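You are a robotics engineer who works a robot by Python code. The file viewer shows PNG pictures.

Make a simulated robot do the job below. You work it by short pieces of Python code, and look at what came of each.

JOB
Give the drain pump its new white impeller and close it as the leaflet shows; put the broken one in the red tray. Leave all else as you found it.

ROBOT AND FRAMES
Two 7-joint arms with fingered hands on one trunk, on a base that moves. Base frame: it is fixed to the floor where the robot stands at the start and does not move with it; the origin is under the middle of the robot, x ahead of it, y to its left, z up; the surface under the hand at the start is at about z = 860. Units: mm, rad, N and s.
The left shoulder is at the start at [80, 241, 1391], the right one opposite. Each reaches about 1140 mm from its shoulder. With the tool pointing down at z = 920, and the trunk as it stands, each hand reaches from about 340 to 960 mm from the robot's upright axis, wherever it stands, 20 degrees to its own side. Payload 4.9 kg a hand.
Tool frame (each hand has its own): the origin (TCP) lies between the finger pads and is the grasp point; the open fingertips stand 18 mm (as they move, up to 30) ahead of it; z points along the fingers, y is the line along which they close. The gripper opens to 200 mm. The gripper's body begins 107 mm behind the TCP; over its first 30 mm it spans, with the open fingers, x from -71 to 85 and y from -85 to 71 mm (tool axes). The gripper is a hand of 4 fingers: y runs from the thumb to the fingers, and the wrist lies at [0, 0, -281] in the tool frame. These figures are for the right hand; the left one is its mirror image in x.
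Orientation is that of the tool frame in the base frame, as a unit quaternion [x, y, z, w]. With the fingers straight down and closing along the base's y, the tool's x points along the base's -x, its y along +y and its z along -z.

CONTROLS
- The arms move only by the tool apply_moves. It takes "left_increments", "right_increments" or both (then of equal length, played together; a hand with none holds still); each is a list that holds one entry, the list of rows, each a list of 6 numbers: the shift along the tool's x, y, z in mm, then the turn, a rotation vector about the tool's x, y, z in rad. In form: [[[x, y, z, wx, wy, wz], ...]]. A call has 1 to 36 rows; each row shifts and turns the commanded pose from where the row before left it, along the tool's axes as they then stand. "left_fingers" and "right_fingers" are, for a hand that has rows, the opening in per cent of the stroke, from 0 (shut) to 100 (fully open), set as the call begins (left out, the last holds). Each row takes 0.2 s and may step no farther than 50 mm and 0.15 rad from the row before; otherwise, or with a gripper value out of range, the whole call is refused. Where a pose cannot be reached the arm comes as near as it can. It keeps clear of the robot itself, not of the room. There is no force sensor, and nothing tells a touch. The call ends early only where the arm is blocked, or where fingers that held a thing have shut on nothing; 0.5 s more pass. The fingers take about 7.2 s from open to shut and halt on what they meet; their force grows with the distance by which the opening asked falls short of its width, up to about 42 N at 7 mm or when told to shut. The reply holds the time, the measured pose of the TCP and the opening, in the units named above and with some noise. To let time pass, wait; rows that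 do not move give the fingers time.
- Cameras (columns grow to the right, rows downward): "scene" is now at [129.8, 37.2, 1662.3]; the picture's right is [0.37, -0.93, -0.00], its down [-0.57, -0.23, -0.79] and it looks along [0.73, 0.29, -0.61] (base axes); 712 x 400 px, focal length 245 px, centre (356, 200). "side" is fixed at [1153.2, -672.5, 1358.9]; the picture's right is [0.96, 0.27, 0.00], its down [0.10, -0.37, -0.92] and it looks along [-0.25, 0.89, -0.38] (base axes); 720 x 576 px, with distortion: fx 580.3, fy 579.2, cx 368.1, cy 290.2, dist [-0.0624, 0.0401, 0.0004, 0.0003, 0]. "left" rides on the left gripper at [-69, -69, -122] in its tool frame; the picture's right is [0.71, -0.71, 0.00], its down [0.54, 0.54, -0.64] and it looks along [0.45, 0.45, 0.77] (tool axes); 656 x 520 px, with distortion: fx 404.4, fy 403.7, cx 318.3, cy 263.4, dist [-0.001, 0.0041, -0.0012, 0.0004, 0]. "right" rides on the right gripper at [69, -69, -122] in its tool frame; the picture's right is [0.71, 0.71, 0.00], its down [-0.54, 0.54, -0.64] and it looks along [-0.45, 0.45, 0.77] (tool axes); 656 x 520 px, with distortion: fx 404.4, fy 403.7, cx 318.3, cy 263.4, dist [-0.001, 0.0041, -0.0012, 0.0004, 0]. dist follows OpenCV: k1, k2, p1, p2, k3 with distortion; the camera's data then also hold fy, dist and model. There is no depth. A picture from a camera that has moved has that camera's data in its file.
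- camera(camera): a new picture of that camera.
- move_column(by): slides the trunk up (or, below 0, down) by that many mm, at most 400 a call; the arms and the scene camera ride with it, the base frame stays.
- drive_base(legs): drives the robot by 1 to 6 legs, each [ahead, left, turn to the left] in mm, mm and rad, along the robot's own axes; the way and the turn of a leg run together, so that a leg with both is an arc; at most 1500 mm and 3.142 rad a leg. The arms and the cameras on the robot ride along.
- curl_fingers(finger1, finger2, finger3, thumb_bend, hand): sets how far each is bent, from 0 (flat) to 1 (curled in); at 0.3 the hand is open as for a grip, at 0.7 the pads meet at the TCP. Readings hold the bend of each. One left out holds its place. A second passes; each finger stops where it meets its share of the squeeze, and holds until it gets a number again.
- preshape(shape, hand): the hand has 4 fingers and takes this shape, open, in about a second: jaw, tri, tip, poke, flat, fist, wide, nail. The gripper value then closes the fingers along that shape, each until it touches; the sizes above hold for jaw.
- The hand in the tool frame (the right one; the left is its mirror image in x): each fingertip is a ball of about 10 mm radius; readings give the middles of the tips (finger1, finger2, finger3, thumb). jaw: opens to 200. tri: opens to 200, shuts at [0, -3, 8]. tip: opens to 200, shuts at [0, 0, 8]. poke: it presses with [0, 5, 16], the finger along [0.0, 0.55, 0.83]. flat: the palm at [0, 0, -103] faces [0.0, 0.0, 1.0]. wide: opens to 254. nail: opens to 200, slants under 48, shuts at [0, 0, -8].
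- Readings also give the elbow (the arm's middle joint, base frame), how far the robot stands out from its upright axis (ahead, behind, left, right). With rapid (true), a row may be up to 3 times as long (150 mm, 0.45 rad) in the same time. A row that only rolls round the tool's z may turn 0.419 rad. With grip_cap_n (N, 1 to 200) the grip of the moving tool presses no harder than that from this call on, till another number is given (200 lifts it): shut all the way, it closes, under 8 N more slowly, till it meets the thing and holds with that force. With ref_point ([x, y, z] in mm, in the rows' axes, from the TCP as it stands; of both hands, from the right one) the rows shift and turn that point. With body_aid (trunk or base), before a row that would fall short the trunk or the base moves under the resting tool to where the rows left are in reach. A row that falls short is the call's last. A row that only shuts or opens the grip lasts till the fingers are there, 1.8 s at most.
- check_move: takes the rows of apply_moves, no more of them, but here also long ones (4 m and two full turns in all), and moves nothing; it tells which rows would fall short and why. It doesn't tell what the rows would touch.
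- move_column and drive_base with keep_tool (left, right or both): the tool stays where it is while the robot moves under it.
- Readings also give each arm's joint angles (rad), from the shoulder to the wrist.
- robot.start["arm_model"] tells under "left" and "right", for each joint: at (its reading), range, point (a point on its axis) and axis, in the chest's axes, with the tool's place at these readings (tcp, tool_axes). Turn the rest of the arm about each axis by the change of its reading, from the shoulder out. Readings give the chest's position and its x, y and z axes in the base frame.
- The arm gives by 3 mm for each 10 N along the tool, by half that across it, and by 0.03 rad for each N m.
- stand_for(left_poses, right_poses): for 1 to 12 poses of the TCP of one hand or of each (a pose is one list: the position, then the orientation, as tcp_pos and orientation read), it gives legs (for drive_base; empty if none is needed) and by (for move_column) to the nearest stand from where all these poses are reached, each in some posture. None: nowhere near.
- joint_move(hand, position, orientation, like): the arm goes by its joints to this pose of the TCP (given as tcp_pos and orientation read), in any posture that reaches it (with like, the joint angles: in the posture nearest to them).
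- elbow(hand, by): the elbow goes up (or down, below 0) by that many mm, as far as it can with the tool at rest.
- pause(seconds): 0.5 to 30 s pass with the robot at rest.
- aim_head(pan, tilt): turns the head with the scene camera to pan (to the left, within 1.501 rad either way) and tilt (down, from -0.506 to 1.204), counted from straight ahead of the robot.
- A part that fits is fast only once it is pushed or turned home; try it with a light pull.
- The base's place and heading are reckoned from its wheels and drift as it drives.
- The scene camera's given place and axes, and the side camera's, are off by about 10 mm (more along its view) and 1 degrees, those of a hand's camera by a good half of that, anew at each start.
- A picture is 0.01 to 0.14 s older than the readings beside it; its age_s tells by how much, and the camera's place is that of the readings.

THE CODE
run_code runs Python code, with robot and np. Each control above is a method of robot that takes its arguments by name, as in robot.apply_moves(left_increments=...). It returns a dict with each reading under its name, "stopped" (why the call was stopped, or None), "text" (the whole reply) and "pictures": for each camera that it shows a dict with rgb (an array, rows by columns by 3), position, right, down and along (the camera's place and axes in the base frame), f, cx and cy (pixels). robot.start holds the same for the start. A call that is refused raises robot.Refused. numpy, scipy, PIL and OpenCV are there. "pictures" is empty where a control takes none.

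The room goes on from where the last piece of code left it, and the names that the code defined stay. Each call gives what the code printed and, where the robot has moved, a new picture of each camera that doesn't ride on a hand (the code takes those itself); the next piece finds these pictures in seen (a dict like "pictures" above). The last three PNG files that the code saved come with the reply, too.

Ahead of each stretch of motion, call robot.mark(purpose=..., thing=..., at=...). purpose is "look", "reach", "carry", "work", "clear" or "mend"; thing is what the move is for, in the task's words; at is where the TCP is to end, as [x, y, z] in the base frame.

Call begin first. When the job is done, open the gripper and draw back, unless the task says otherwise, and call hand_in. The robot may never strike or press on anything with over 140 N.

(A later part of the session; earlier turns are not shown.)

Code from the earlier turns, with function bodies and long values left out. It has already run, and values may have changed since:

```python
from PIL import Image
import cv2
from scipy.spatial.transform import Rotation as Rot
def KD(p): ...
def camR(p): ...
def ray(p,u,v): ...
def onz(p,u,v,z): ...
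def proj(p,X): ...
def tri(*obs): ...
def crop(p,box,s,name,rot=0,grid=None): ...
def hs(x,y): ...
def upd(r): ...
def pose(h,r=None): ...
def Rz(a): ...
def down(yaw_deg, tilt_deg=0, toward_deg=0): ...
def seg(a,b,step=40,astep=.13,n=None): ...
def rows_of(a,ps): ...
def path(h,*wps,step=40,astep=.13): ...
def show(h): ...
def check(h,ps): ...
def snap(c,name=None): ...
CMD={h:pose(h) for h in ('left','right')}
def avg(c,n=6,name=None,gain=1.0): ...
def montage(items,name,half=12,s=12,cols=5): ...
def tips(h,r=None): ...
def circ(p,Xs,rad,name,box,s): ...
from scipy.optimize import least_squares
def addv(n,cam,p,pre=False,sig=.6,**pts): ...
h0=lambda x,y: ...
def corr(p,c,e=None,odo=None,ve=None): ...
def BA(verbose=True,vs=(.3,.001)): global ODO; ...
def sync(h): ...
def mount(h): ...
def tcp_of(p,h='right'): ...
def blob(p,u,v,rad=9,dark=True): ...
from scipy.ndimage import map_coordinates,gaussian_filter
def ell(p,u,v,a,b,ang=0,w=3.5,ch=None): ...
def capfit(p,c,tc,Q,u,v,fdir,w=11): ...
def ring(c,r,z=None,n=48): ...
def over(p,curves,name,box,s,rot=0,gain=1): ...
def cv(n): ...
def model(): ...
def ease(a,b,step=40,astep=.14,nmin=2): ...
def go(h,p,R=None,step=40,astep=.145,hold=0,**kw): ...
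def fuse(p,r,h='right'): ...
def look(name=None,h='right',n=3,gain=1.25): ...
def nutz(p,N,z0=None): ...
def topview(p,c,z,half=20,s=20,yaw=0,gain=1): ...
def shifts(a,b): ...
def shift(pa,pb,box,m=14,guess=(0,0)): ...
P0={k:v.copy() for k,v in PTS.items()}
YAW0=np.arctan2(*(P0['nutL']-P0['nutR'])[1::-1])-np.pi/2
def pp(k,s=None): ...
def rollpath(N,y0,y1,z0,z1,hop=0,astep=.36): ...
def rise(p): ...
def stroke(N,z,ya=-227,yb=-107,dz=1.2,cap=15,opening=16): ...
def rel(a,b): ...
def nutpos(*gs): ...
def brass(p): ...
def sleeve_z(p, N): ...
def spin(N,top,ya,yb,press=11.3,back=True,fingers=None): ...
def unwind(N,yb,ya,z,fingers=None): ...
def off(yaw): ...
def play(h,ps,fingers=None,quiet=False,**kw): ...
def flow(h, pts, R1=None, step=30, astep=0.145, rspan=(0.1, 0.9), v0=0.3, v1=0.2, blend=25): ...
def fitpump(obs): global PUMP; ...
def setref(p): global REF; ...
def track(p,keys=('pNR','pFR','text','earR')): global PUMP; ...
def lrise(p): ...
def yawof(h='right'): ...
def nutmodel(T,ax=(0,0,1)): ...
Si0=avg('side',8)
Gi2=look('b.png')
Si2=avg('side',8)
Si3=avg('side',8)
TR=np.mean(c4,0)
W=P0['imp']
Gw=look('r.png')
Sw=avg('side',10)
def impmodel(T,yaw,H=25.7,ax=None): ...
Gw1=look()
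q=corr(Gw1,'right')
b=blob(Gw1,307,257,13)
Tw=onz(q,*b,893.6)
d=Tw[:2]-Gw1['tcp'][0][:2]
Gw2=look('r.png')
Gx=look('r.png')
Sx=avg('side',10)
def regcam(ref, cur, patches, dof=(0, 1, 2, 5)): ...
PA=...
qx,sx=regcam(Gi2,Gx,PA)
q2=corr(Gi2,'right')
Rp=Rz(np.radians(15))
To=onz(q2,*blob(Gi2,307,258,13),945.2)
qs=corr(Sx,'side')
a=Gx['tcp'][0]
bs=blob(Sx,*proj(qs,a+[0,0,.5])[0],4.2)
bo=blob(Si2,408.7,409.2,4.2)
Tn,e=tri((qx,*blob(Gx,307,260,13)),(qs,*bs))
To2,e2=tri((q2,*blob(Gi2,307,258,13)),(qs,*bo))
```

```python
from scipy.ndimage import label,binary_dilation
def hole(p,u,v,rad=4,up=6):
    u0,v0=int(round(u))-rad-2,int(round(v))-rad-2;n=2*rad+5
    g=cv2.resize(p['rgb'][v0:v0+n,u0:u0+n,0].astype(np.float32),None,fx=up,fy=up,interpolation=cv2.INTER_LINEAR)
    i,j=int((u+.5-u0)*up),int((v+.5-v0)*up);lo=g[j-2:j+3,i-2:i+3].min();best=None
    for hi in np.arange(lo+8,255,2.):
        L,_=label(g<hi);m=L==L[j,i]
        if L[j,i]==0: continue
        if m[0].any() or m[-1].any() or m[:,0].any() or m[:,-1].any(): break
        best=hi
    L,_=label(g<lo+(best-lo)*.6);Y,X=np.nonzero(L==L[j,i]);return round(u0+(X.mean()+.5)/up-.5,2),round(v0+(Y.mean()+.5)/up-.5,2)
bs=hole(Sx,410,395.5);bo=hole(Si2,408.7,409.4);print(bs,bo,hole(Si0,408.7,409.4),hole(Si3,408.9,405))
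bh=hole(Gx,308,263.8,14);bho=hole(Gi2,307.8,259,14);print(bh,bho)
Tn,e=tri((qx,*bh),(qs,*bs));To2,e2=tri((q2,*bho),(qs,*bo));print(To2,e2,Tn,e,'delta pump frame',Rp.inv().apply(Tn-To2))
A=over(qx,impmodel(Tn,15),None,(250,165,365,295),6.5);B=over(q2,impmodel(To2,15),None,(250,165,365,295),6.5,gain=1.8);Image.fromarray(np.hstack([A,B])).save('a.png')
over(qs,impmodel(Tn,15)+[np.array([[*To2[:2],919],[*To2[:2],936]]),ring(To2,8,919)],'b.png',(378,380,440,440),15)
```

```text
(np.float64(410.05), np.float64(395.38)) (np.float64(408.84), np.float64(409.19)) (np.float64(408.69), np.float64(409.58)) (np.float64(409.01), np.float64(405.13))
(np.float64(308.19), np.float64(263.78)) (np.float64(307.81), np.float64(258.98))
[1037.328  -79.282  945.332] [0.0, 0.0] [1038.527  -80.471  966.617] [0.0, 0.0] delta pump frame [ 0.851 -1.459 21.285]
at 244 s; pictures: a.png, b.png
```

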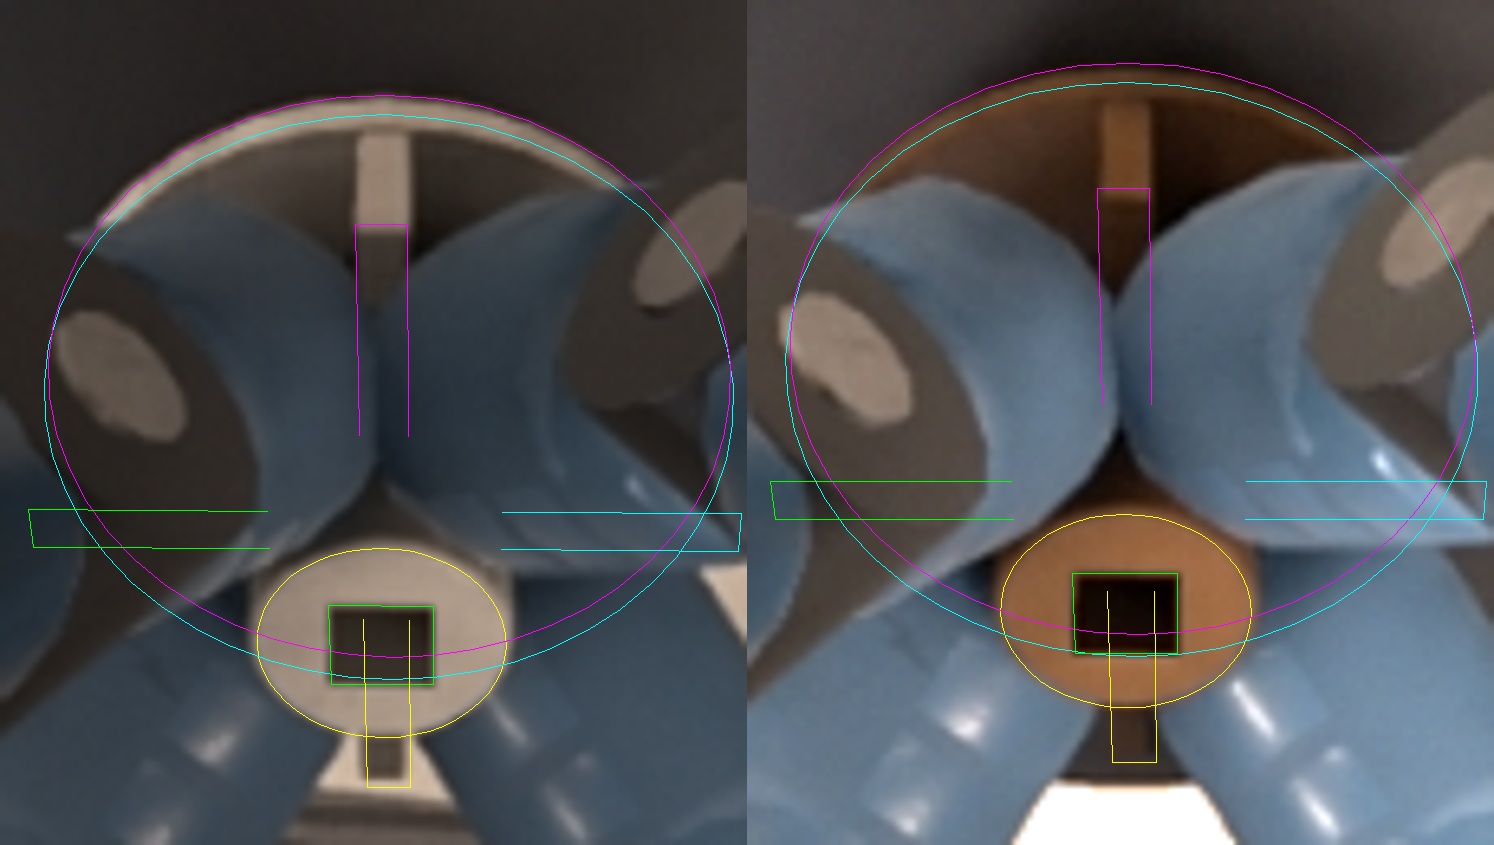

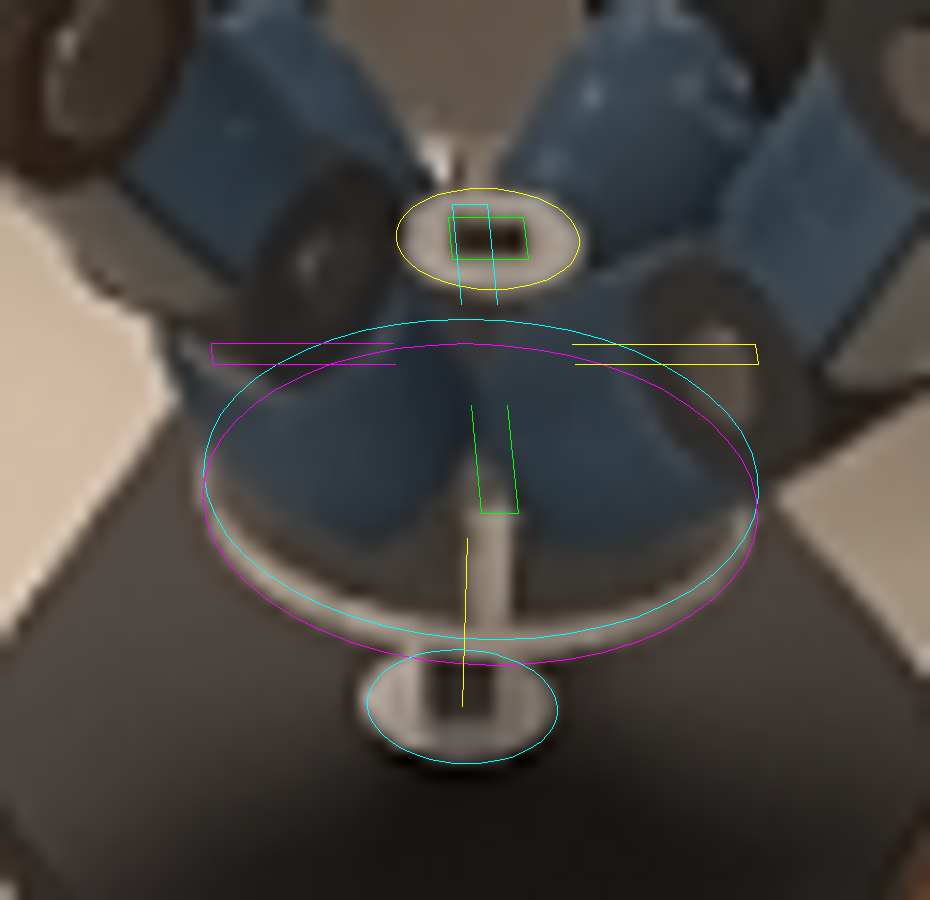

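```python
def meas_imp():
    global Gx,Sx,Tn,qx
    Gx=look('r.png');Sx=avg('side',10);qx,sx=regcam(Gi2,Gx,PA)
    bh=hole(Gx,*blob(Gx,308,263,13),14);g=onz(qx,*bh,Gx['tcp'][0][2]+sx[2]+.6);bs=hole(Sx,*proj(qs,g)[0])
    Tn,e=tri((qx,*bh),(qs,*bs));d=Rp.inv().apply(Tn-To2);print(bh,bs,e,'delta',d.round(2));return d
c=CMD['right'][0]+Rp.apply([-.7,1.5,-2.8])
play('right',[(c,down(-29.9))]*2)
d=meas_imp()
```

```text
right t 244.3 pos [1033.6  -80.7  962.6] err [-2.036 -2.168 -1.6  ] rerr [-0.002 -0.006 -0.   ] w 8.9 q [0.29, 1.255, -1.37, 1.049, 1.192, -1.573, -0.325]
tcp [1033.55  -79.81  963.09] err [-2.09 -1.28 -1.11] rerr [-1.5 -4.3  0.2]
reg [ 0.5  -0.63  0.61] [ 0.8 -2.7 -0. ] rms 0.22
(np.float64(308.27), np.float64(263.61)) (np.float64(408.52), np.float64(396.11)) [0.0, 0.0] delta [-0.83  0.67 18.85]
at 244 s; pictures: scene, side, r.png
```

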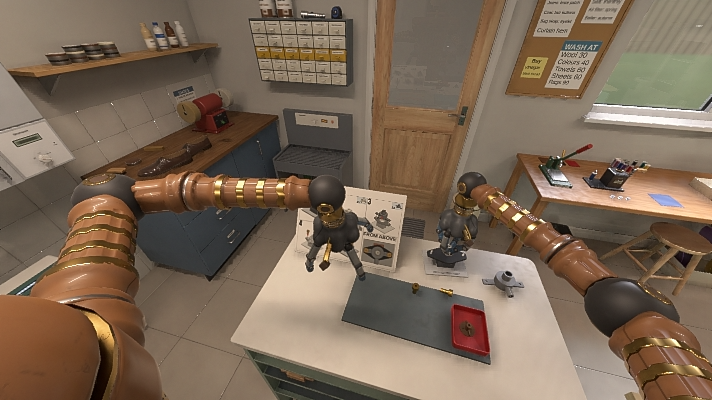

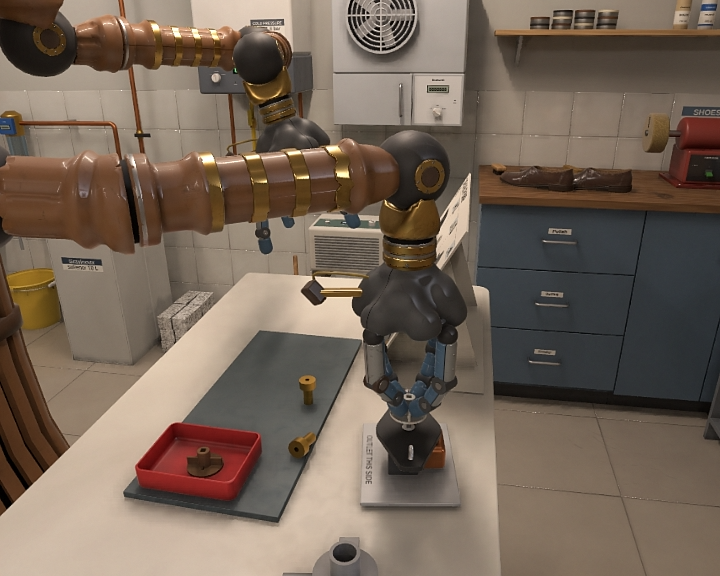

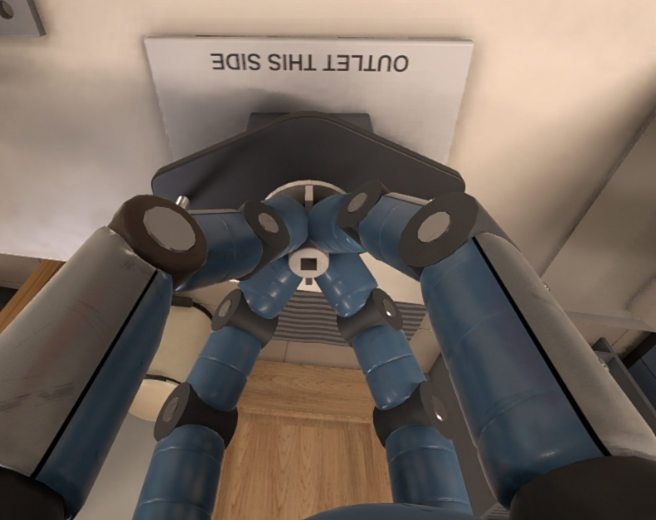

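```python
robot.mark(purpose='work',thing='new white impeller',at=[1035,-80,944])
c=CMD['right'][0]+Rp.apply([.8,-.5,-1]);R=CMD['right'][1]
play('right',[(c,R),(c-[0,0,1.5],R),(c-[0,0,3],R),(c-[0,0,4.5],R)])
d=meas_imp()
over(qs,[],'b.png',(378,380,440,440),15)
```

```text
right t 245.3 pos [1035.5  -80.7  959.5] err [-1.038 -1.892  0.8  ] rerr [-0.002 -0.006 -0.   ] w 9.5 q [0.283, 1.251, -1.368, 1.033, 1.19, -1.567, -0.332]
tcp [1035.47  -80.08  959.17] err [-1.07 -1.27  0.47] rerr [-0.9 -4.5  0.5]
reg [0.28 0.24 0.5 ] [ 1.1 -1.5 -0.3] rms 0.22
(np.float64(308.39), np.float64(263.82)) (np.float64(410.04), np.float64(398.88)) [0.0, 0.0] delta [ 1.17  0.84 14.7 ]
at 245 s; pictures: scene, side, r.png, b.png
```

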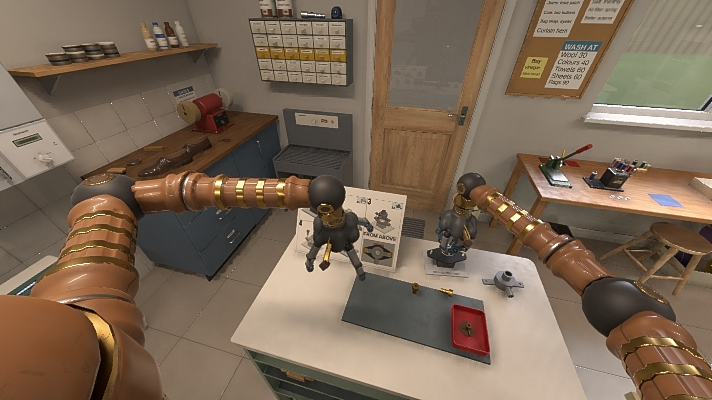

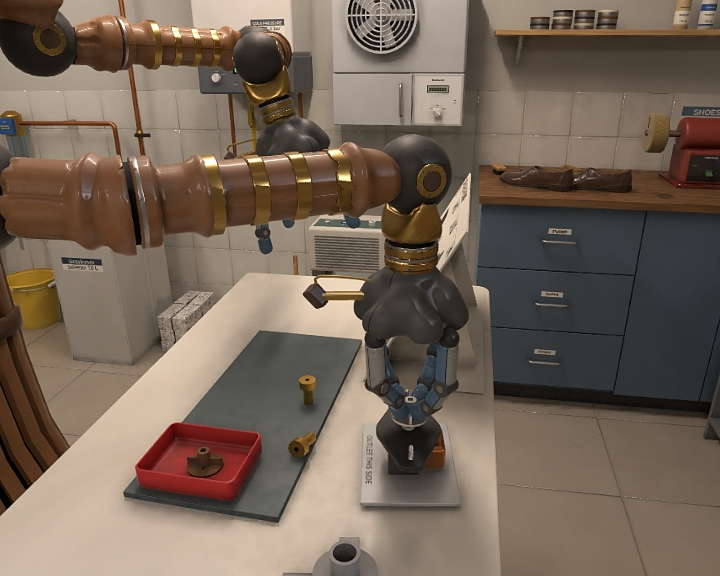

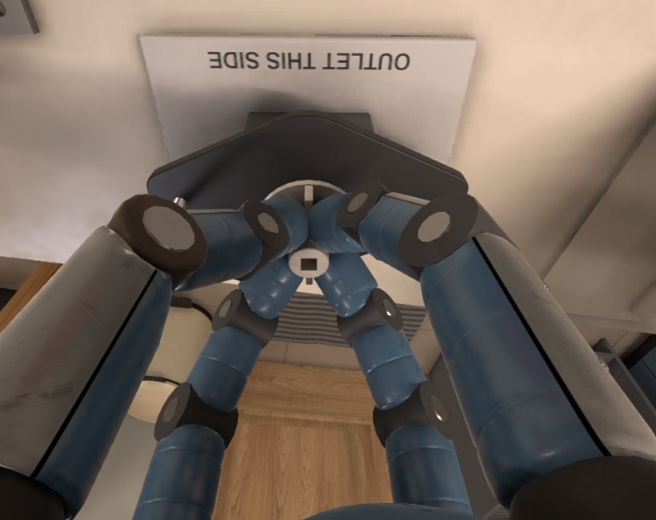

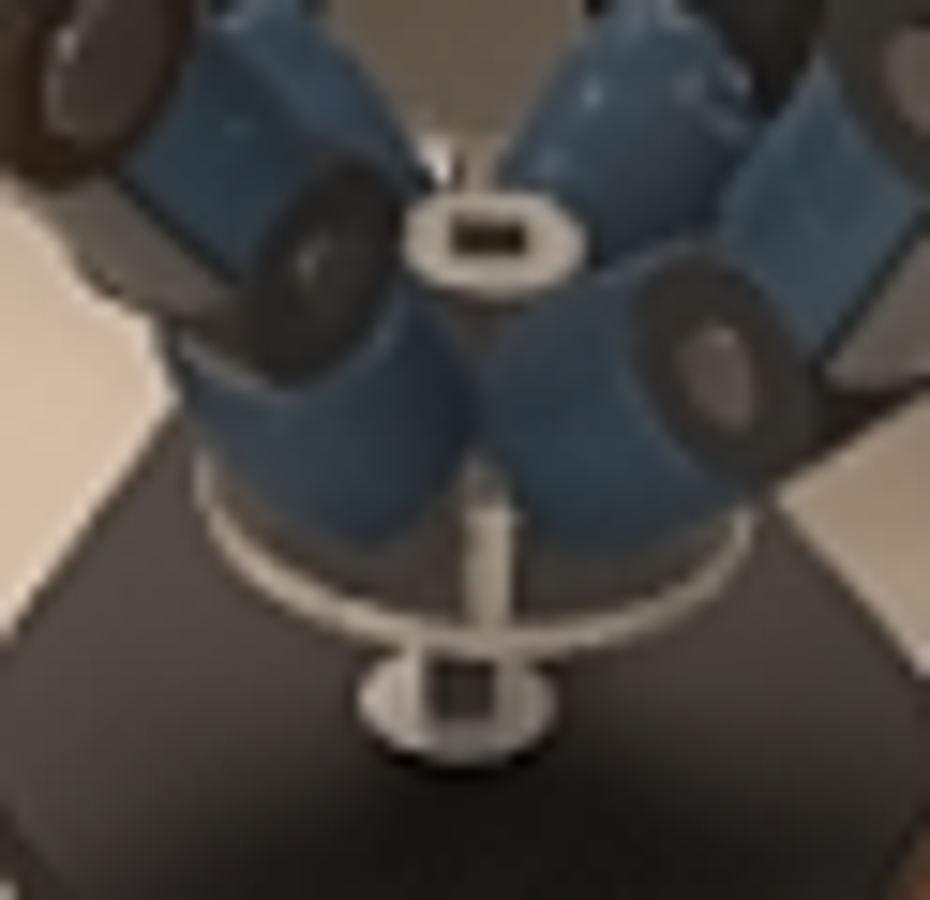

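```python
c=CMD['right'][0]+Rp.apply([-.8,-.7,0])
play('right',[(c,R),(c-[0,0,1.2],R),(c-[0,0,2.5],R)])
d=meas_imp()
crop(Sx,(378,380,440,440),15,'b.png')
```

```text
right t 246.4 pos [1034.2  -81.1  954.8] err [-1.746 -1.409 -1.4  ] rerr [-0.002 -0.006 -0.   ] w 9.5 q [0.286, 1.246, -1.37, 1.035, 1.187, -1.564, -0.333]
tcp [1034.29  -80.89  954.98] err [-1.65 -1.2  -1.22] rerr [-0.6 -4.6 -0.1]
reg [ 1.1  -0.27  0.37] [1.1 0.5 1. ] rms 0.19
(np.float64(308.58), np.float64(263.5)) (np.float64(409.07), np.float64(402.15)) [0.0, 0.0] delta [ 0.04 -0.26 10.65]
at 246 s; pictures: scene, side, r.png, b.png
```

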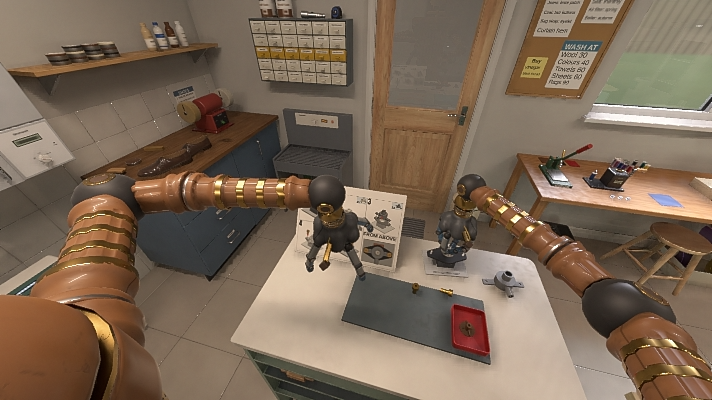

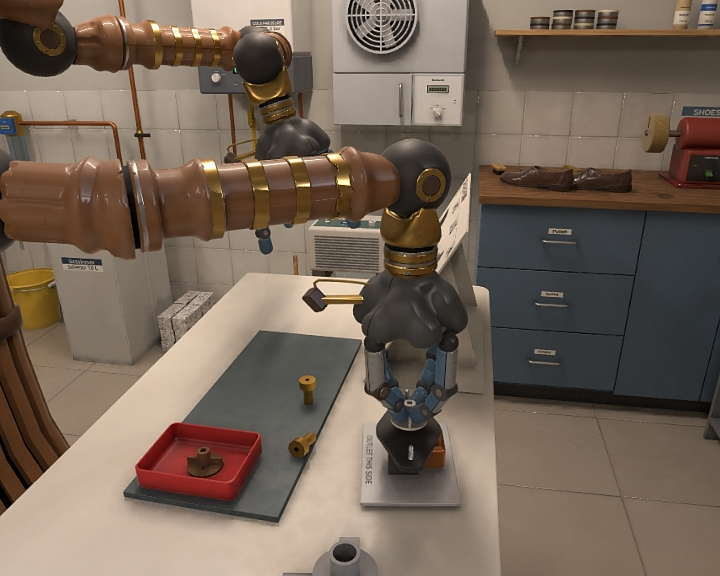

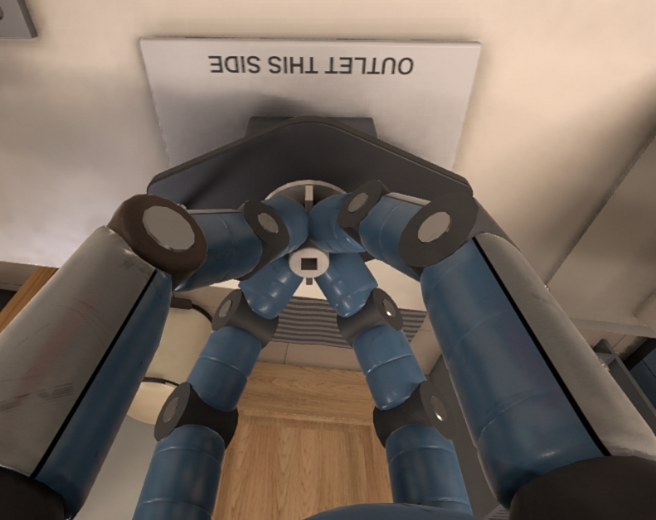

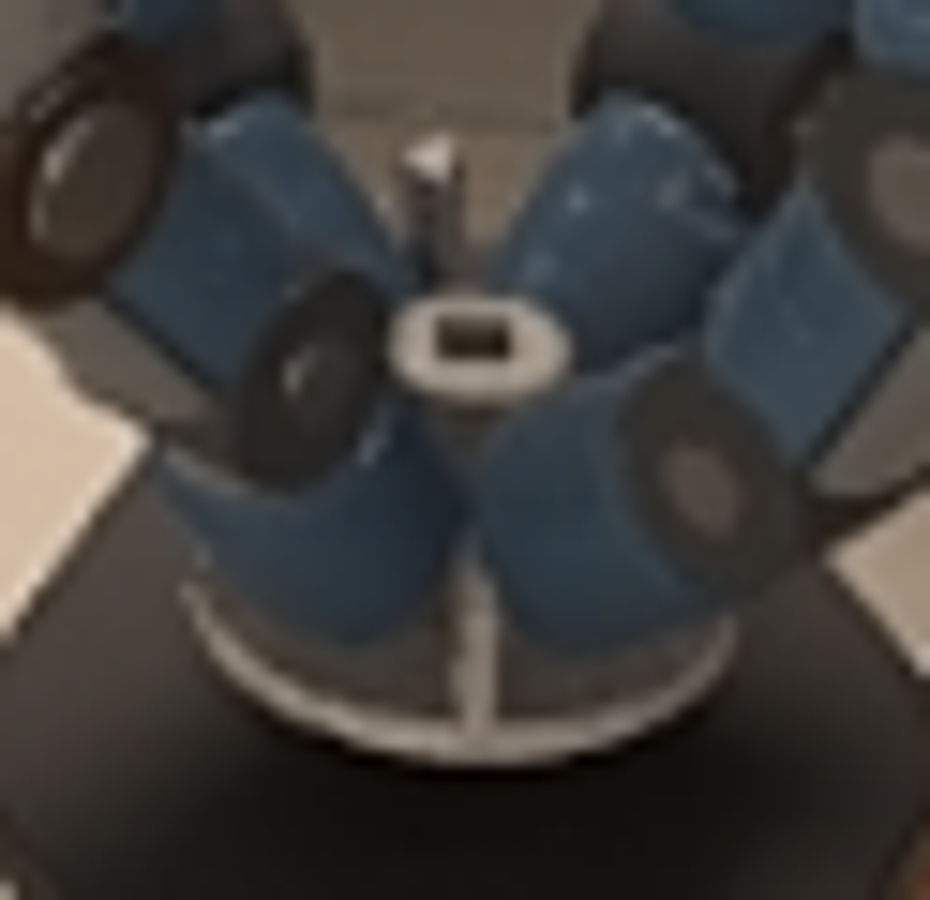

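```python
c=CMD['right'][0].copy();zhome=c[2]-10.65
play('right',[(c-[0,0,k],R) for k in (2,5,8,10.5,12.5,14,15.5,15.5)])
d=meas_imp();print(Gx['tips'])
crop(Sx,(378,380,440,440),15,'b.png')
```

```text
right t 248.5 pos [1035.3  -80.7  943.7] err [-0.646 -1.009  3.   ] rerr [ 0.001 -0.004  0.002] w 8.3 q [0.278, 1.232, -1.37, 1.012, 1.176, -1.548, -0.346]
tcp [1035.35  -80.2   943.13] err [-0.6  -0.51  2.43] rerr [ 2.3 -4.8  1.3]
reg [ 0.6  -0.71  0.46] [-2.3  5.8 -0.2] rms 0.27
(np.float64(308.74), np.float64(263.39)) (np.float64(408.76), np.float64(409.66)) [0.1, 0.1] delta [-0.01 -0.12 -0.52]
[[ 13.1   1.    7.4]
 [ -0.3  17.3   7.9]
 [-14.8  -0.7   6.9]
 [  0.2 -11.8   8.8]]
at 248 s; pictures: scene, side, r.png, b.png
```

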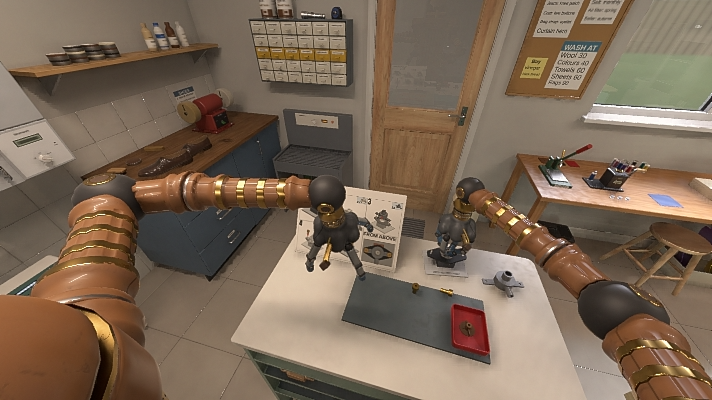

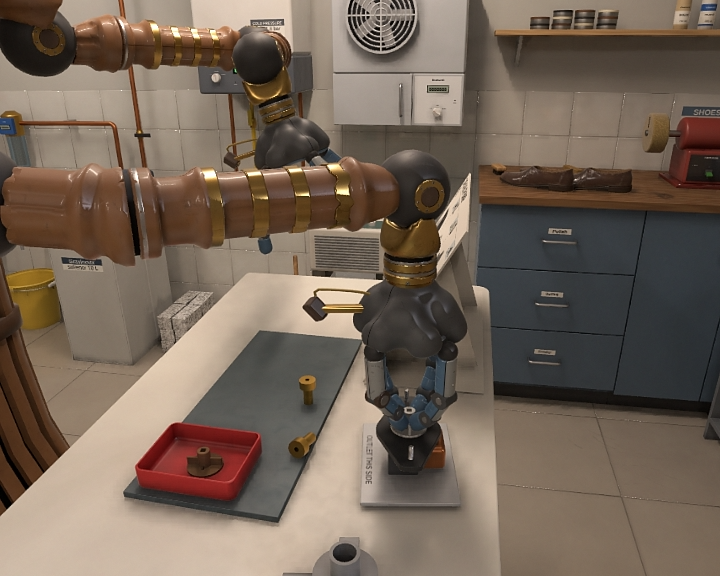

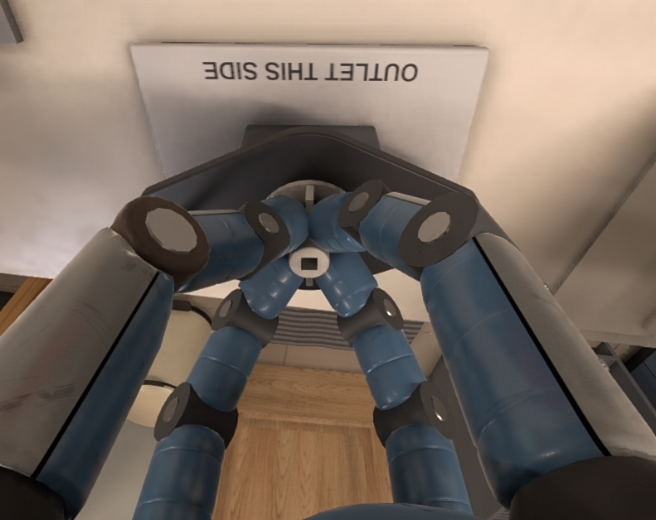

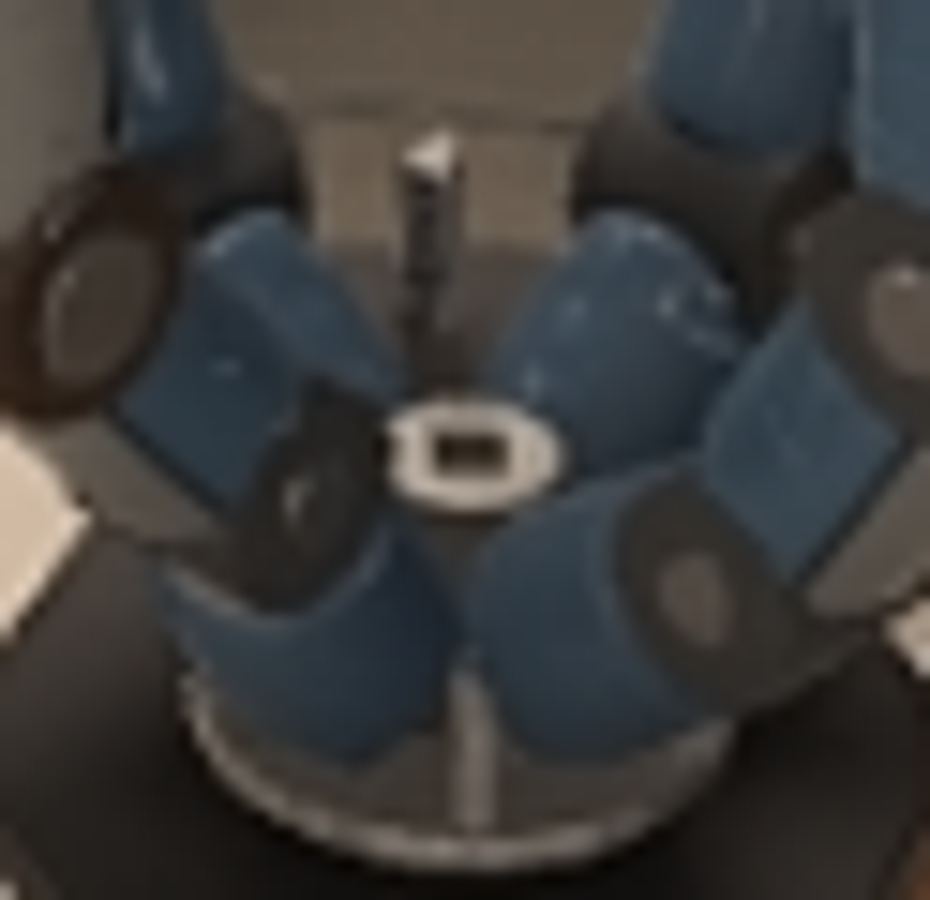

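```python
c=CMD['right'][0].copy()
play('right',[(np.r_[c[:2],z],R) for z in (943,944.8,945.8,945.8)])
d=meas_imp()
```

```text
right t 249.8 pos [1033.5  -80.7  945.5] err [-2.446 -1.009 -0.3  ] rerr [-0.001 -0.004  0.002] w 8.9 q [0.283, 1.234, -1.368, 1.026, 1.175, -1.555, -0.339]
tcp [1034.58  -80.39  945.77] err [-1.37 -0.7  -0.03] rerr [-0.  -4.2  0.9]
reg [ 0.9  -0.86  0.38] [-1.4  4.7 -0.7] rms 0.23
(np.float64(308.85), np.float64(263.09)) (np.float64(408.29), np.float64(408.16)) [0.2, 0.2] delta [-0.62 -0.3   1.88]
at 250 s; pictures: scene, side, r.png
```

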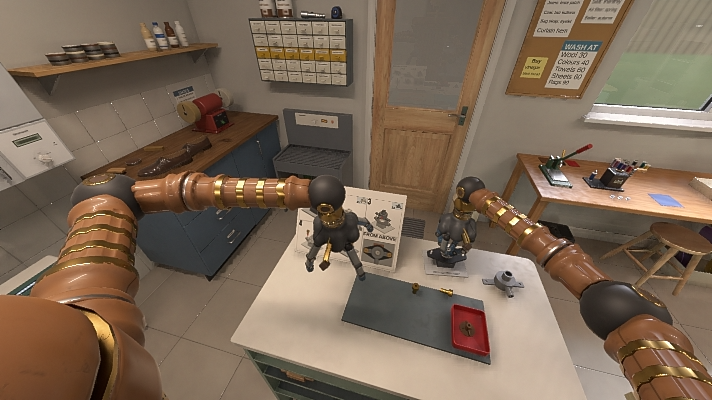

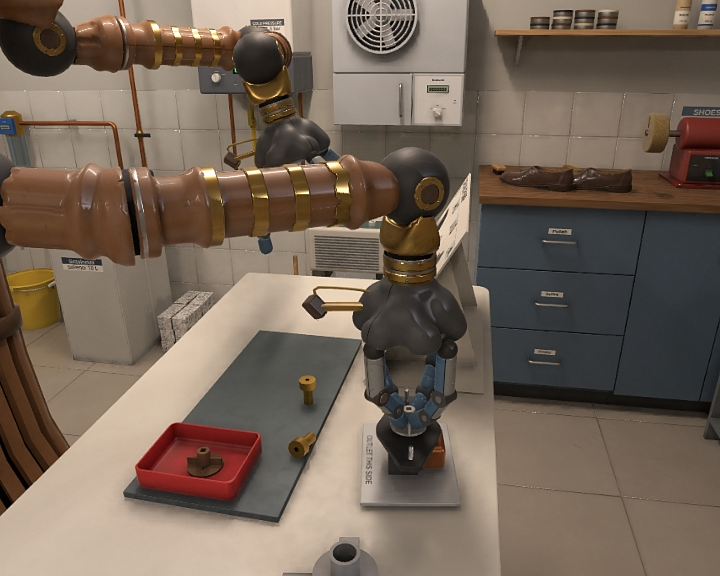

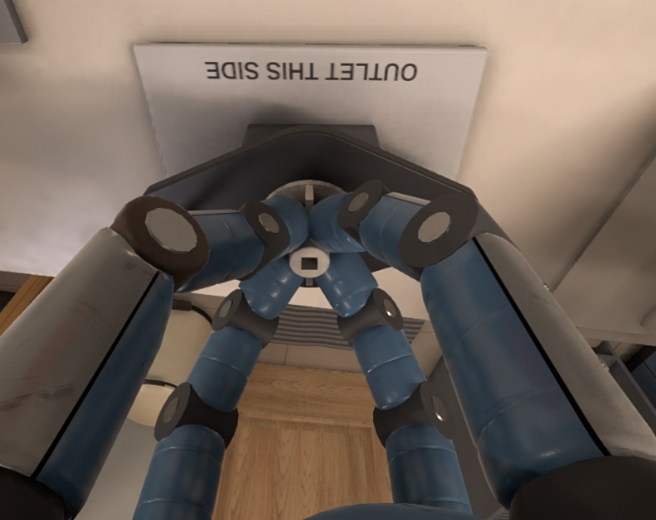

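```python
c=CMD['right'][0].copy()+Rp.apply([.3,.2,0])
play('right',[(np.r_[c[:2],z],R) for z in (948,952,956,959.5,961.3)])
d=meas_imp()
c=CMD['right'][0]-Rp.apply([.7*d[0],.7*d[1],0])
play('right',[(c-[0,0,k],R) for k in (.5,2,3.5,5,6.5)])
d=meas_imp()
```

```text
right t 251.3 pos [1036.6  -81.9  961.8] err [ 0.416 -2.479  0.5  ] rerr [-0.001 -0.004  0.002] w 9.0 q [0.288, 1.26, -1.379, 1.035, 1.203, -1.564, -0.332]
tcp [1037.48  -81.25  961.18] err [ 1.3  -1.83 -0.12] rerr [-1.1 -4.1 -0.3]
reg [-0.93 -0.74  0.32] [ 0.9 -3.5  0.7] rms 0.23
(np.float64(308.68), np.float64(262.59)) (np.float64(409.94), np.float64(398.9)) [0.1, 0.1] delta [ 0.95 -1.35 16.19]
right t 252.8 pos [1033.9  -79.9  955.1] err [-1.4   -1.222  0.3  ] rerr [-0.001 -0.004  0.002] w 9.5 q [0.288, 1.251, -1.381, 1.04, 1.196, -1.559, -0.326]
tcp [1034.31  -79.51  954.42] err [-0.99 -0.83 -0.38] rerr [ 0.3 -4.1  0.8]
reg [ 0.29 -0.98  1.17] [-0.6 -0.9 -0.6] rms 0.16
(np.float64(308.42), np.float64(262.66)) (np.float64(408.04), np.float64(401.5)) [0.1, 0.1] delta [-1.19  0.53 11.1 ]
at 253 s; pictures: scene, side, r.png
```

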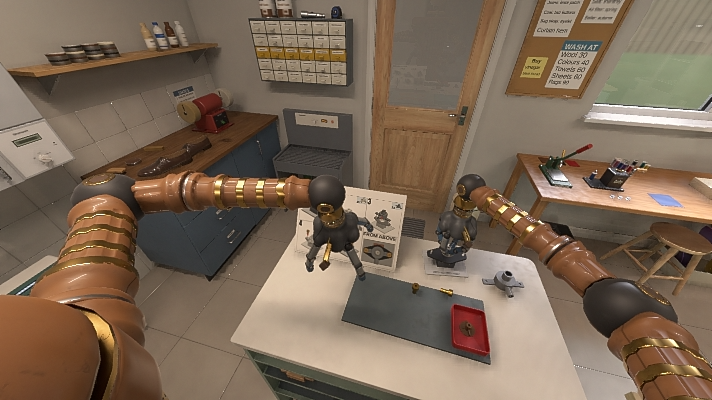

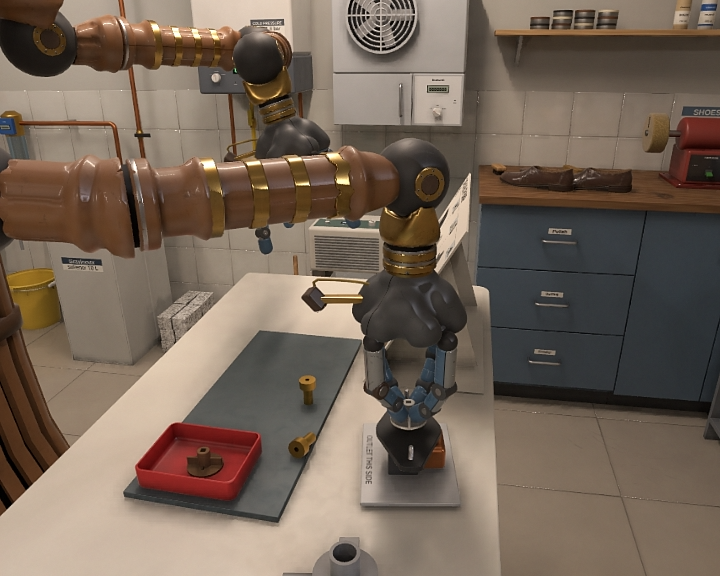

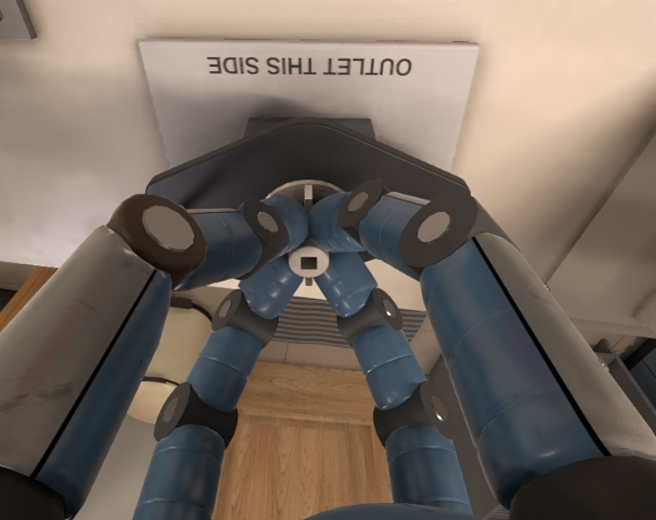

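```python
c=CMD['right'][0]-Rp.apply([.5*d[0],.5*d[1],0])
play('right',[(np.r_[c[:2],z],R) for z in (953,950,946.5,943.5,941,938.5,936,934.7,934.7)])
d=meas_imp()
play('right',[(np.r_[c[:2],z],R) for z in (938,941,942.3)]);d=meas_imp()
for z in (943.2,944.0):
    play('right',[(np.r_[c[:2],z],R)]);d=meas_imp()
    if d[2]>.1: break
```

```text
right t 254.8 pos [1034.6  -80.2  943.2] err [-1.341 -1.419  8.5  ] rerr [ 0.    -0.006  0.002] w 9.6 q [0.274, 1.237, -1.379, 1.005, 1.183, -1.539, -0.346]
tcp [1035.41  -80.08  942.01] err [-0.53 -1.29  7.31] rerr [ 0.3 -6.4  0.1]
reg [ 0.66 -0.02  0.73] [-1.8  5.7 -0.6] rms 0.29
(np.float64(307.27), np.float64(264.16)) (np.float64(408.72), np.float64(409.5)) [0.1, 0.1] delta [-0.05  0.1  -0.44]
right t 255.6 pos [1036.   -79.8  943.6] err [ 0.059 -1.019  1.3  ] rerr [-0.003 -0.003 -0.002] w 9.6 q [0.276, 1.237, -1.377, 1.014, 1.183, -1.546, -0.34]
tcp [1035.31  -79.8   943.34] err [-0.64 -1.02  1.04] rerr [-2.  -2.7 -1.2]
reg [ 0.61 -0.09  0.22] [-1.   2.9  0. ] rms 0.2
(np.float64(306.68), np.float64(262.85)) (np.float64(408.84), np.float64(409.57)) [0.1, 0.1] delta [ 0.07  0.11 -0.59]
right t 256.0 pos [1035.9  -79.8  943.7] err [-0.041 -1.019  0.5  ] rerr [-0.003 -0.003 -0.002] w 9.6 q [0.276, 1.237, -1.377, 1.016, 1.182, -1.548, -0.339]
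tcp [1035.25  -79.76  943.49] err [-0.69 -0.97  0.29] rerr [-2.  -2.7 -1.2]
reg [ 0.6  -0.15  0.19] [-0.9  3.1  0.2] rms 0.2
(np.float64(306.66), np.float64(262.82)) (np.float64(408.84), np.float64(409.55)) [0.1, 0.1] delta [ 0.06  0.1  -0.56]
right t 256.5 pos [1035.9  -80.   944. ] err [-0.041 -1.219  0.   ] rerr [-0.002 -0.001  0.002] w 9.5 q [0.278, 1.237, -1.375, 1.016, 1.183, -1.548, -0.34]
tcp [1035.29  -79.95  943.75] err [-0.65 -1.17 -0.25] rerr [-1.6 -1.4  0.7]
reg [ 0.55 -0.08  0.24] [-1.1  2.3 -1.2] rms 0.19
(np.float64(307.05), np.float64(262.79)) (np.float64(408.83), np.float64(409.48)) [0.1, 0.1] delta [ 0.08  0.11 -0.42]
at 256 s; pictures: scene, side, r.png
```

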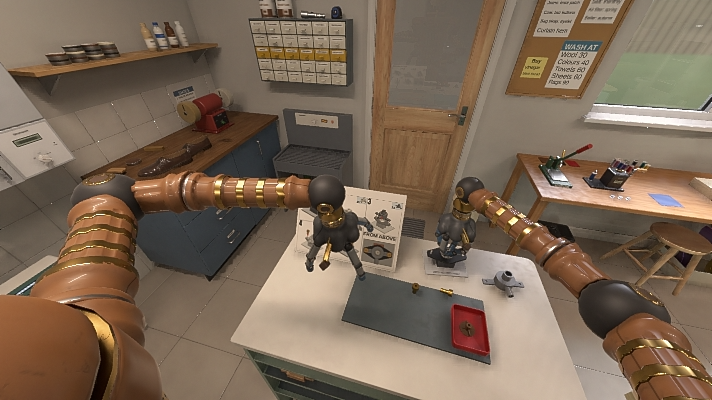

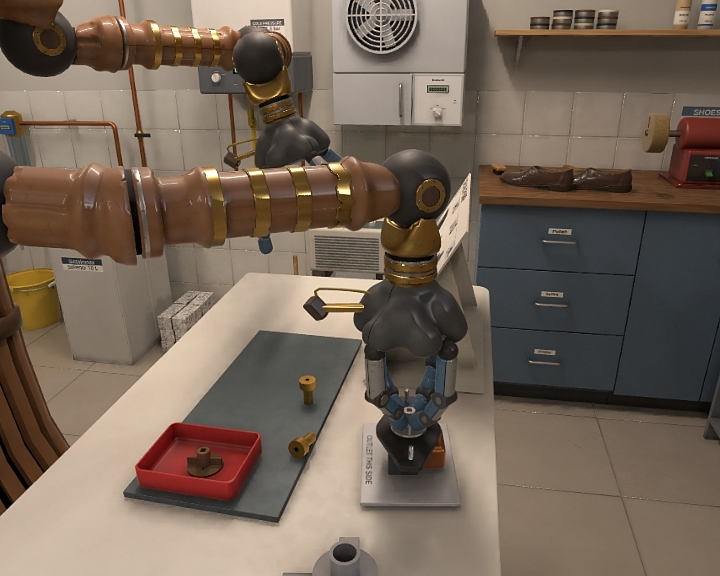

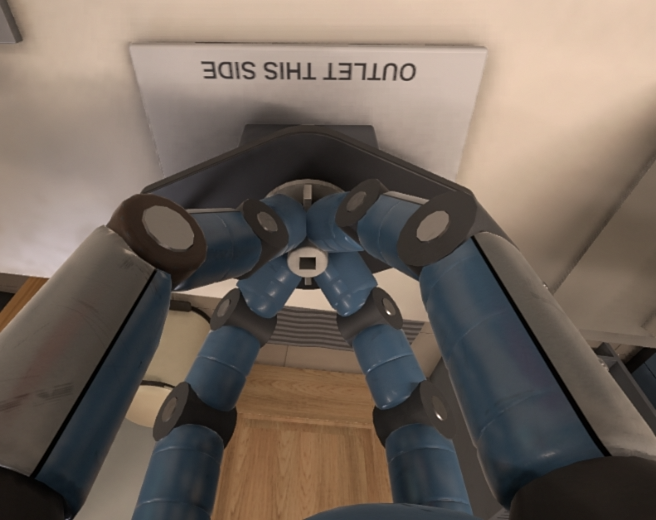

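```python
play('right',[(np.r_[c[:2],944.65],R)]);d=meas_imp()
print('old free vs gripped',shift(Si0,Si2,(405,407,413,413),3))
```

```text
right t 256.7 pos [1035.9  -79.9  944.1] err [-0.041 -1.119 -0.55 ] rerr [-0.002 -0.001  0.002] w 9.5 q [0.278, 1.237, -1.375, 1.018, 1.182, -1.55, -0.339]
tcp [1035.52  -79.41  944.23] err [-0.42 -0.63 -0.42] rerr [-1.  -2.3  1.1]
reg [ 0.28 -0.59 -0.1 ] [-1.6  3.2 -1.6] rms 0.19
(np.float64(306.95), np.float64(262.78)) (np.float64(408.94), np.float64(409.23)) [0.0, 0.0] delta [ 0.13  0.16 -0.18]
old free vs gripped (array([ 0.16, -0.37]), 0.965)
at 257 s; pictures: scene, side, r.png
```

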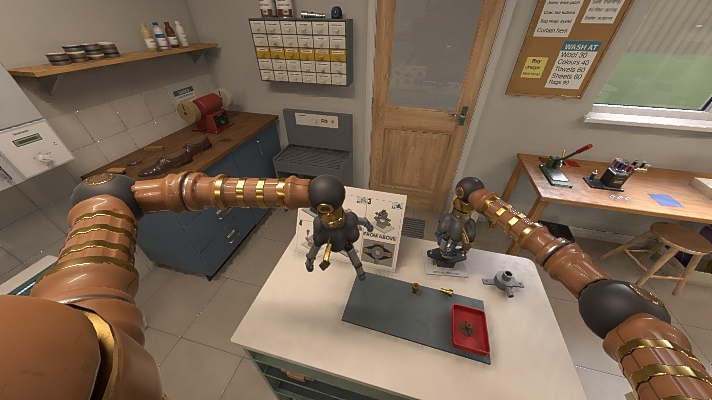

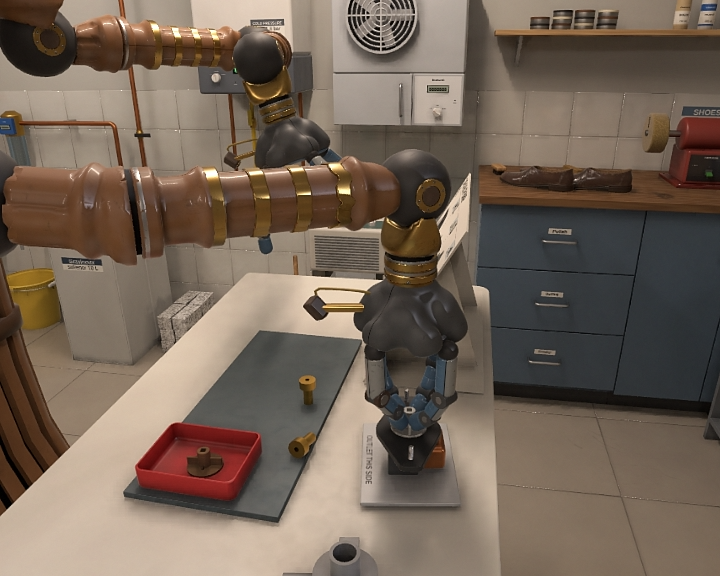

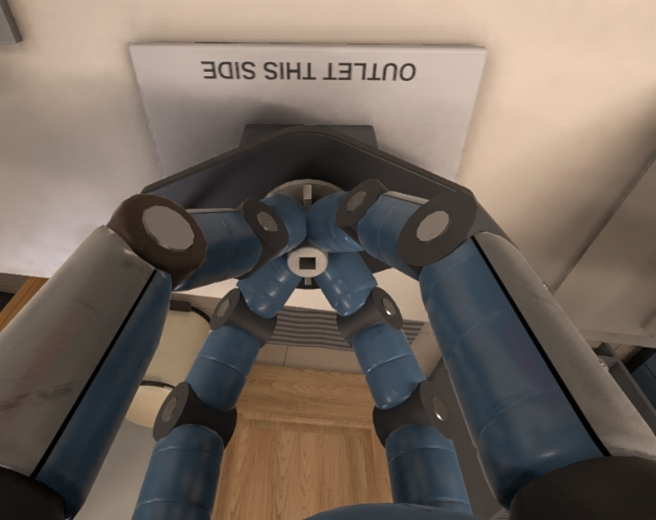

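```python
play('right',[(np.r_[c[:2],z],R) for z in (943,941.5)],quiet=True)
robot.mark(purpose='clear',thing='new white impeller',at=[1036,-79,985])
play('right',[(np.r_[c[:2],z],R) for z in (942,943,944)],fingers=14,quiet=True)
CMD['right']=(CMD['right'][0]+[-.6,-1,-.3],CMD['right'][1]);c=CMD['right'][0]
robot.mark(purpose='reach',thing='pump cover',at=[1019,-292,915])
play('right',flow('right',[[c[0],c[1],990],[1019,-291.7,980],[1019,-291.7,950]],down(-30),step=28,blend=22),fingers=22)
G=look('r.png');Sn=avg('side',10);track(Sn,('pNR','pFR','text'));print(hole(Sn,408.7,409.5),hole(Si0,408.7,409.5))
q=corr(G,'right');e=ell(G,*proj(q,[1019,-291.7,921.5])[0],25,22);print(e,onz(q,e[0],e[1]+.6,921.5))
A=over(corr(Sn,'side'),[],None,(370,380,450,475),9);B=over(corr(Si0,'side'),[],None,(370,380,450,475),9);Image.fromarray(np.hstack([A,B])).save('a.png')
```

```text
right t 262.1 pos [1018.7 -292.   950. ] err [-0.3 -0.3  0. ] rerr [-0.001 -0.002  0.004] w 43.9 q [0.641, 1.222, -1.405, 1.187, 1.183, -1.578, -0.536]
tcp [1019.45 -291.93  949.67] err [ 0.45 -0.23 -0.33] rerr [ 0.7 -3.3  2.7]
pump [  1.02 -82.05] yaw 14.17 ['pNR', 'pFR'] res 0.88
Traceback (most recent call last):
  File "code69", line 8, in <module>
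    G=look('r.png');Sn=avg('side',10);track(Sn,('pNR','pFR','text'));print(hole(Sn,408.7,409.5),hole(Si0,408.7,409.5))
                                                                           ~~~~^^^^^^^^^^^^^^^^
  File "code60", line 12, in hole
    L,_=label(g<lo+(best-lo)*.6);Y,X=np.nonzero(L==L[j,i]);return round(u0+(X.mean()+.5)/up-.5,2),round(v0+(Y.mean()+.5)/up-.5,2)
                    ~~~~^~~
TypeError: unsupported operand type(s) for -: 'NoneType' and 'float'
at 262 s; pictures: scene, side, r.png
```

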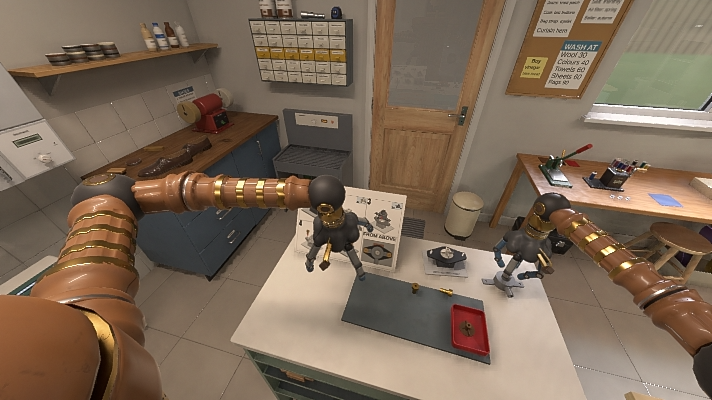

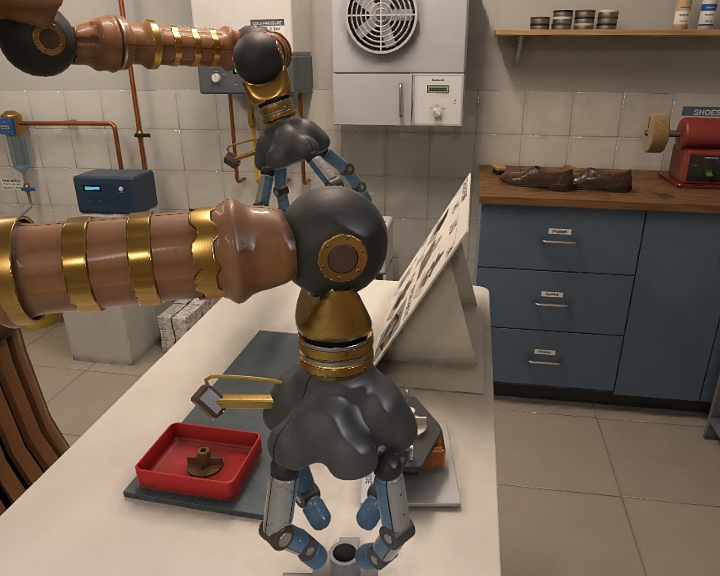

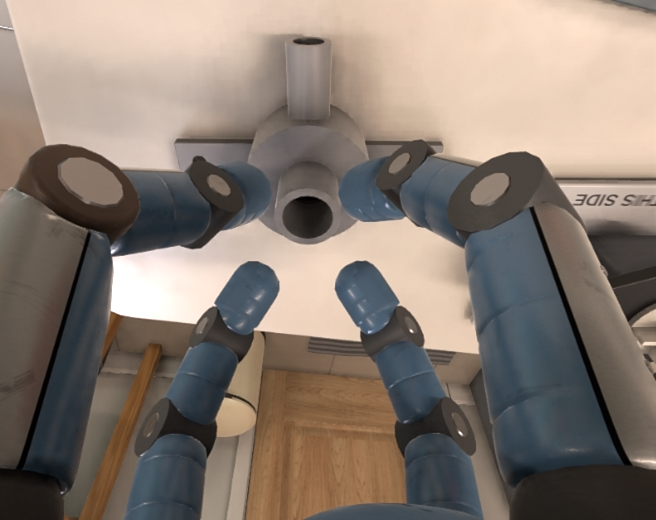

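```python
PUMP=np.array([1.2,-82.3,np.radians(14.9)-YAW0])
q=corr(G,'right');e=ell(G,307.5,217,25,21,w=2.5);X=onz(q,e[0],e[1]+.6,921.5);print(e,X)
X=X-(G['tcp'][0]-CMD['right'][0])*.7
go('right',[X[0],X[1],915.5],step=12,quiet=True)
play('right',[CMD['right']],fingers=0,grip_cap_n=15)
g=look();print(g['tips'])
robot.mark(purpose='carry',thing='pump cover',at=[1036.5,-79.4,972])
play('right',flow('right',[[X[0],X[1],1005],[1036.5,-79.4,1022],[1036.5,-79.4,1014]],step=28,blend=25,v0=.2))
Gx=look('r.png');Sx=avg('side',10);track(Sx,('pNR','pFR','text'))
A=over(corr(Sx,'side'),[],None,(350,340,460,480),6.5);B=over(corr(Si0,'side'),[],None,(350,340,460,480),6.5);Image.fromarray(np.hstack([A,B])).save('a.png')
```

```text
(307.1, 216.82, 21.17, 25.27, np.float64(1.61)) [1019.635 -291.983  921.5  ]
right t 264.9 pos [1018.7 -293.9  914.4] err [-0.617 -2.076 -1.1  ] rerr [-0.001 -0.002  0.004] w 25.0 q [0.63, 1.182, -1.415, 1.147, 1.152, -1.536, -0.559]
tcp [1019.25 -292.88  913.95] err [-0.07 -1.05 -1.55] rerr [ 0.3 -2.6  1.9]
[[ 21.    0.2   8. ]
 [ -0.3  21.3   8.2]
 [-21.9   0.2   7.4]
 [  0.3 -21.    6.5]]
right t 268.2 pos [1036.6  -77.9 1014.7] err [0.1 1.5 0.7] rerr [-0.001 -0.002 -0.   ] w 25.6 q [0.291, 1.314, -1.347, 1.073, 1.234, -1.632, -0.307]
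tcp [1037.29  -77.53 1014.85] err [0.79 1.87 0.85] rerr [-1.  -2.3 -0.5]
pump [  1.04 -82.56] yaw 14.72 ['pNR', 'pFR'] res 0.06
at 268 s; pictures: scene, side, r.png, a.png
```

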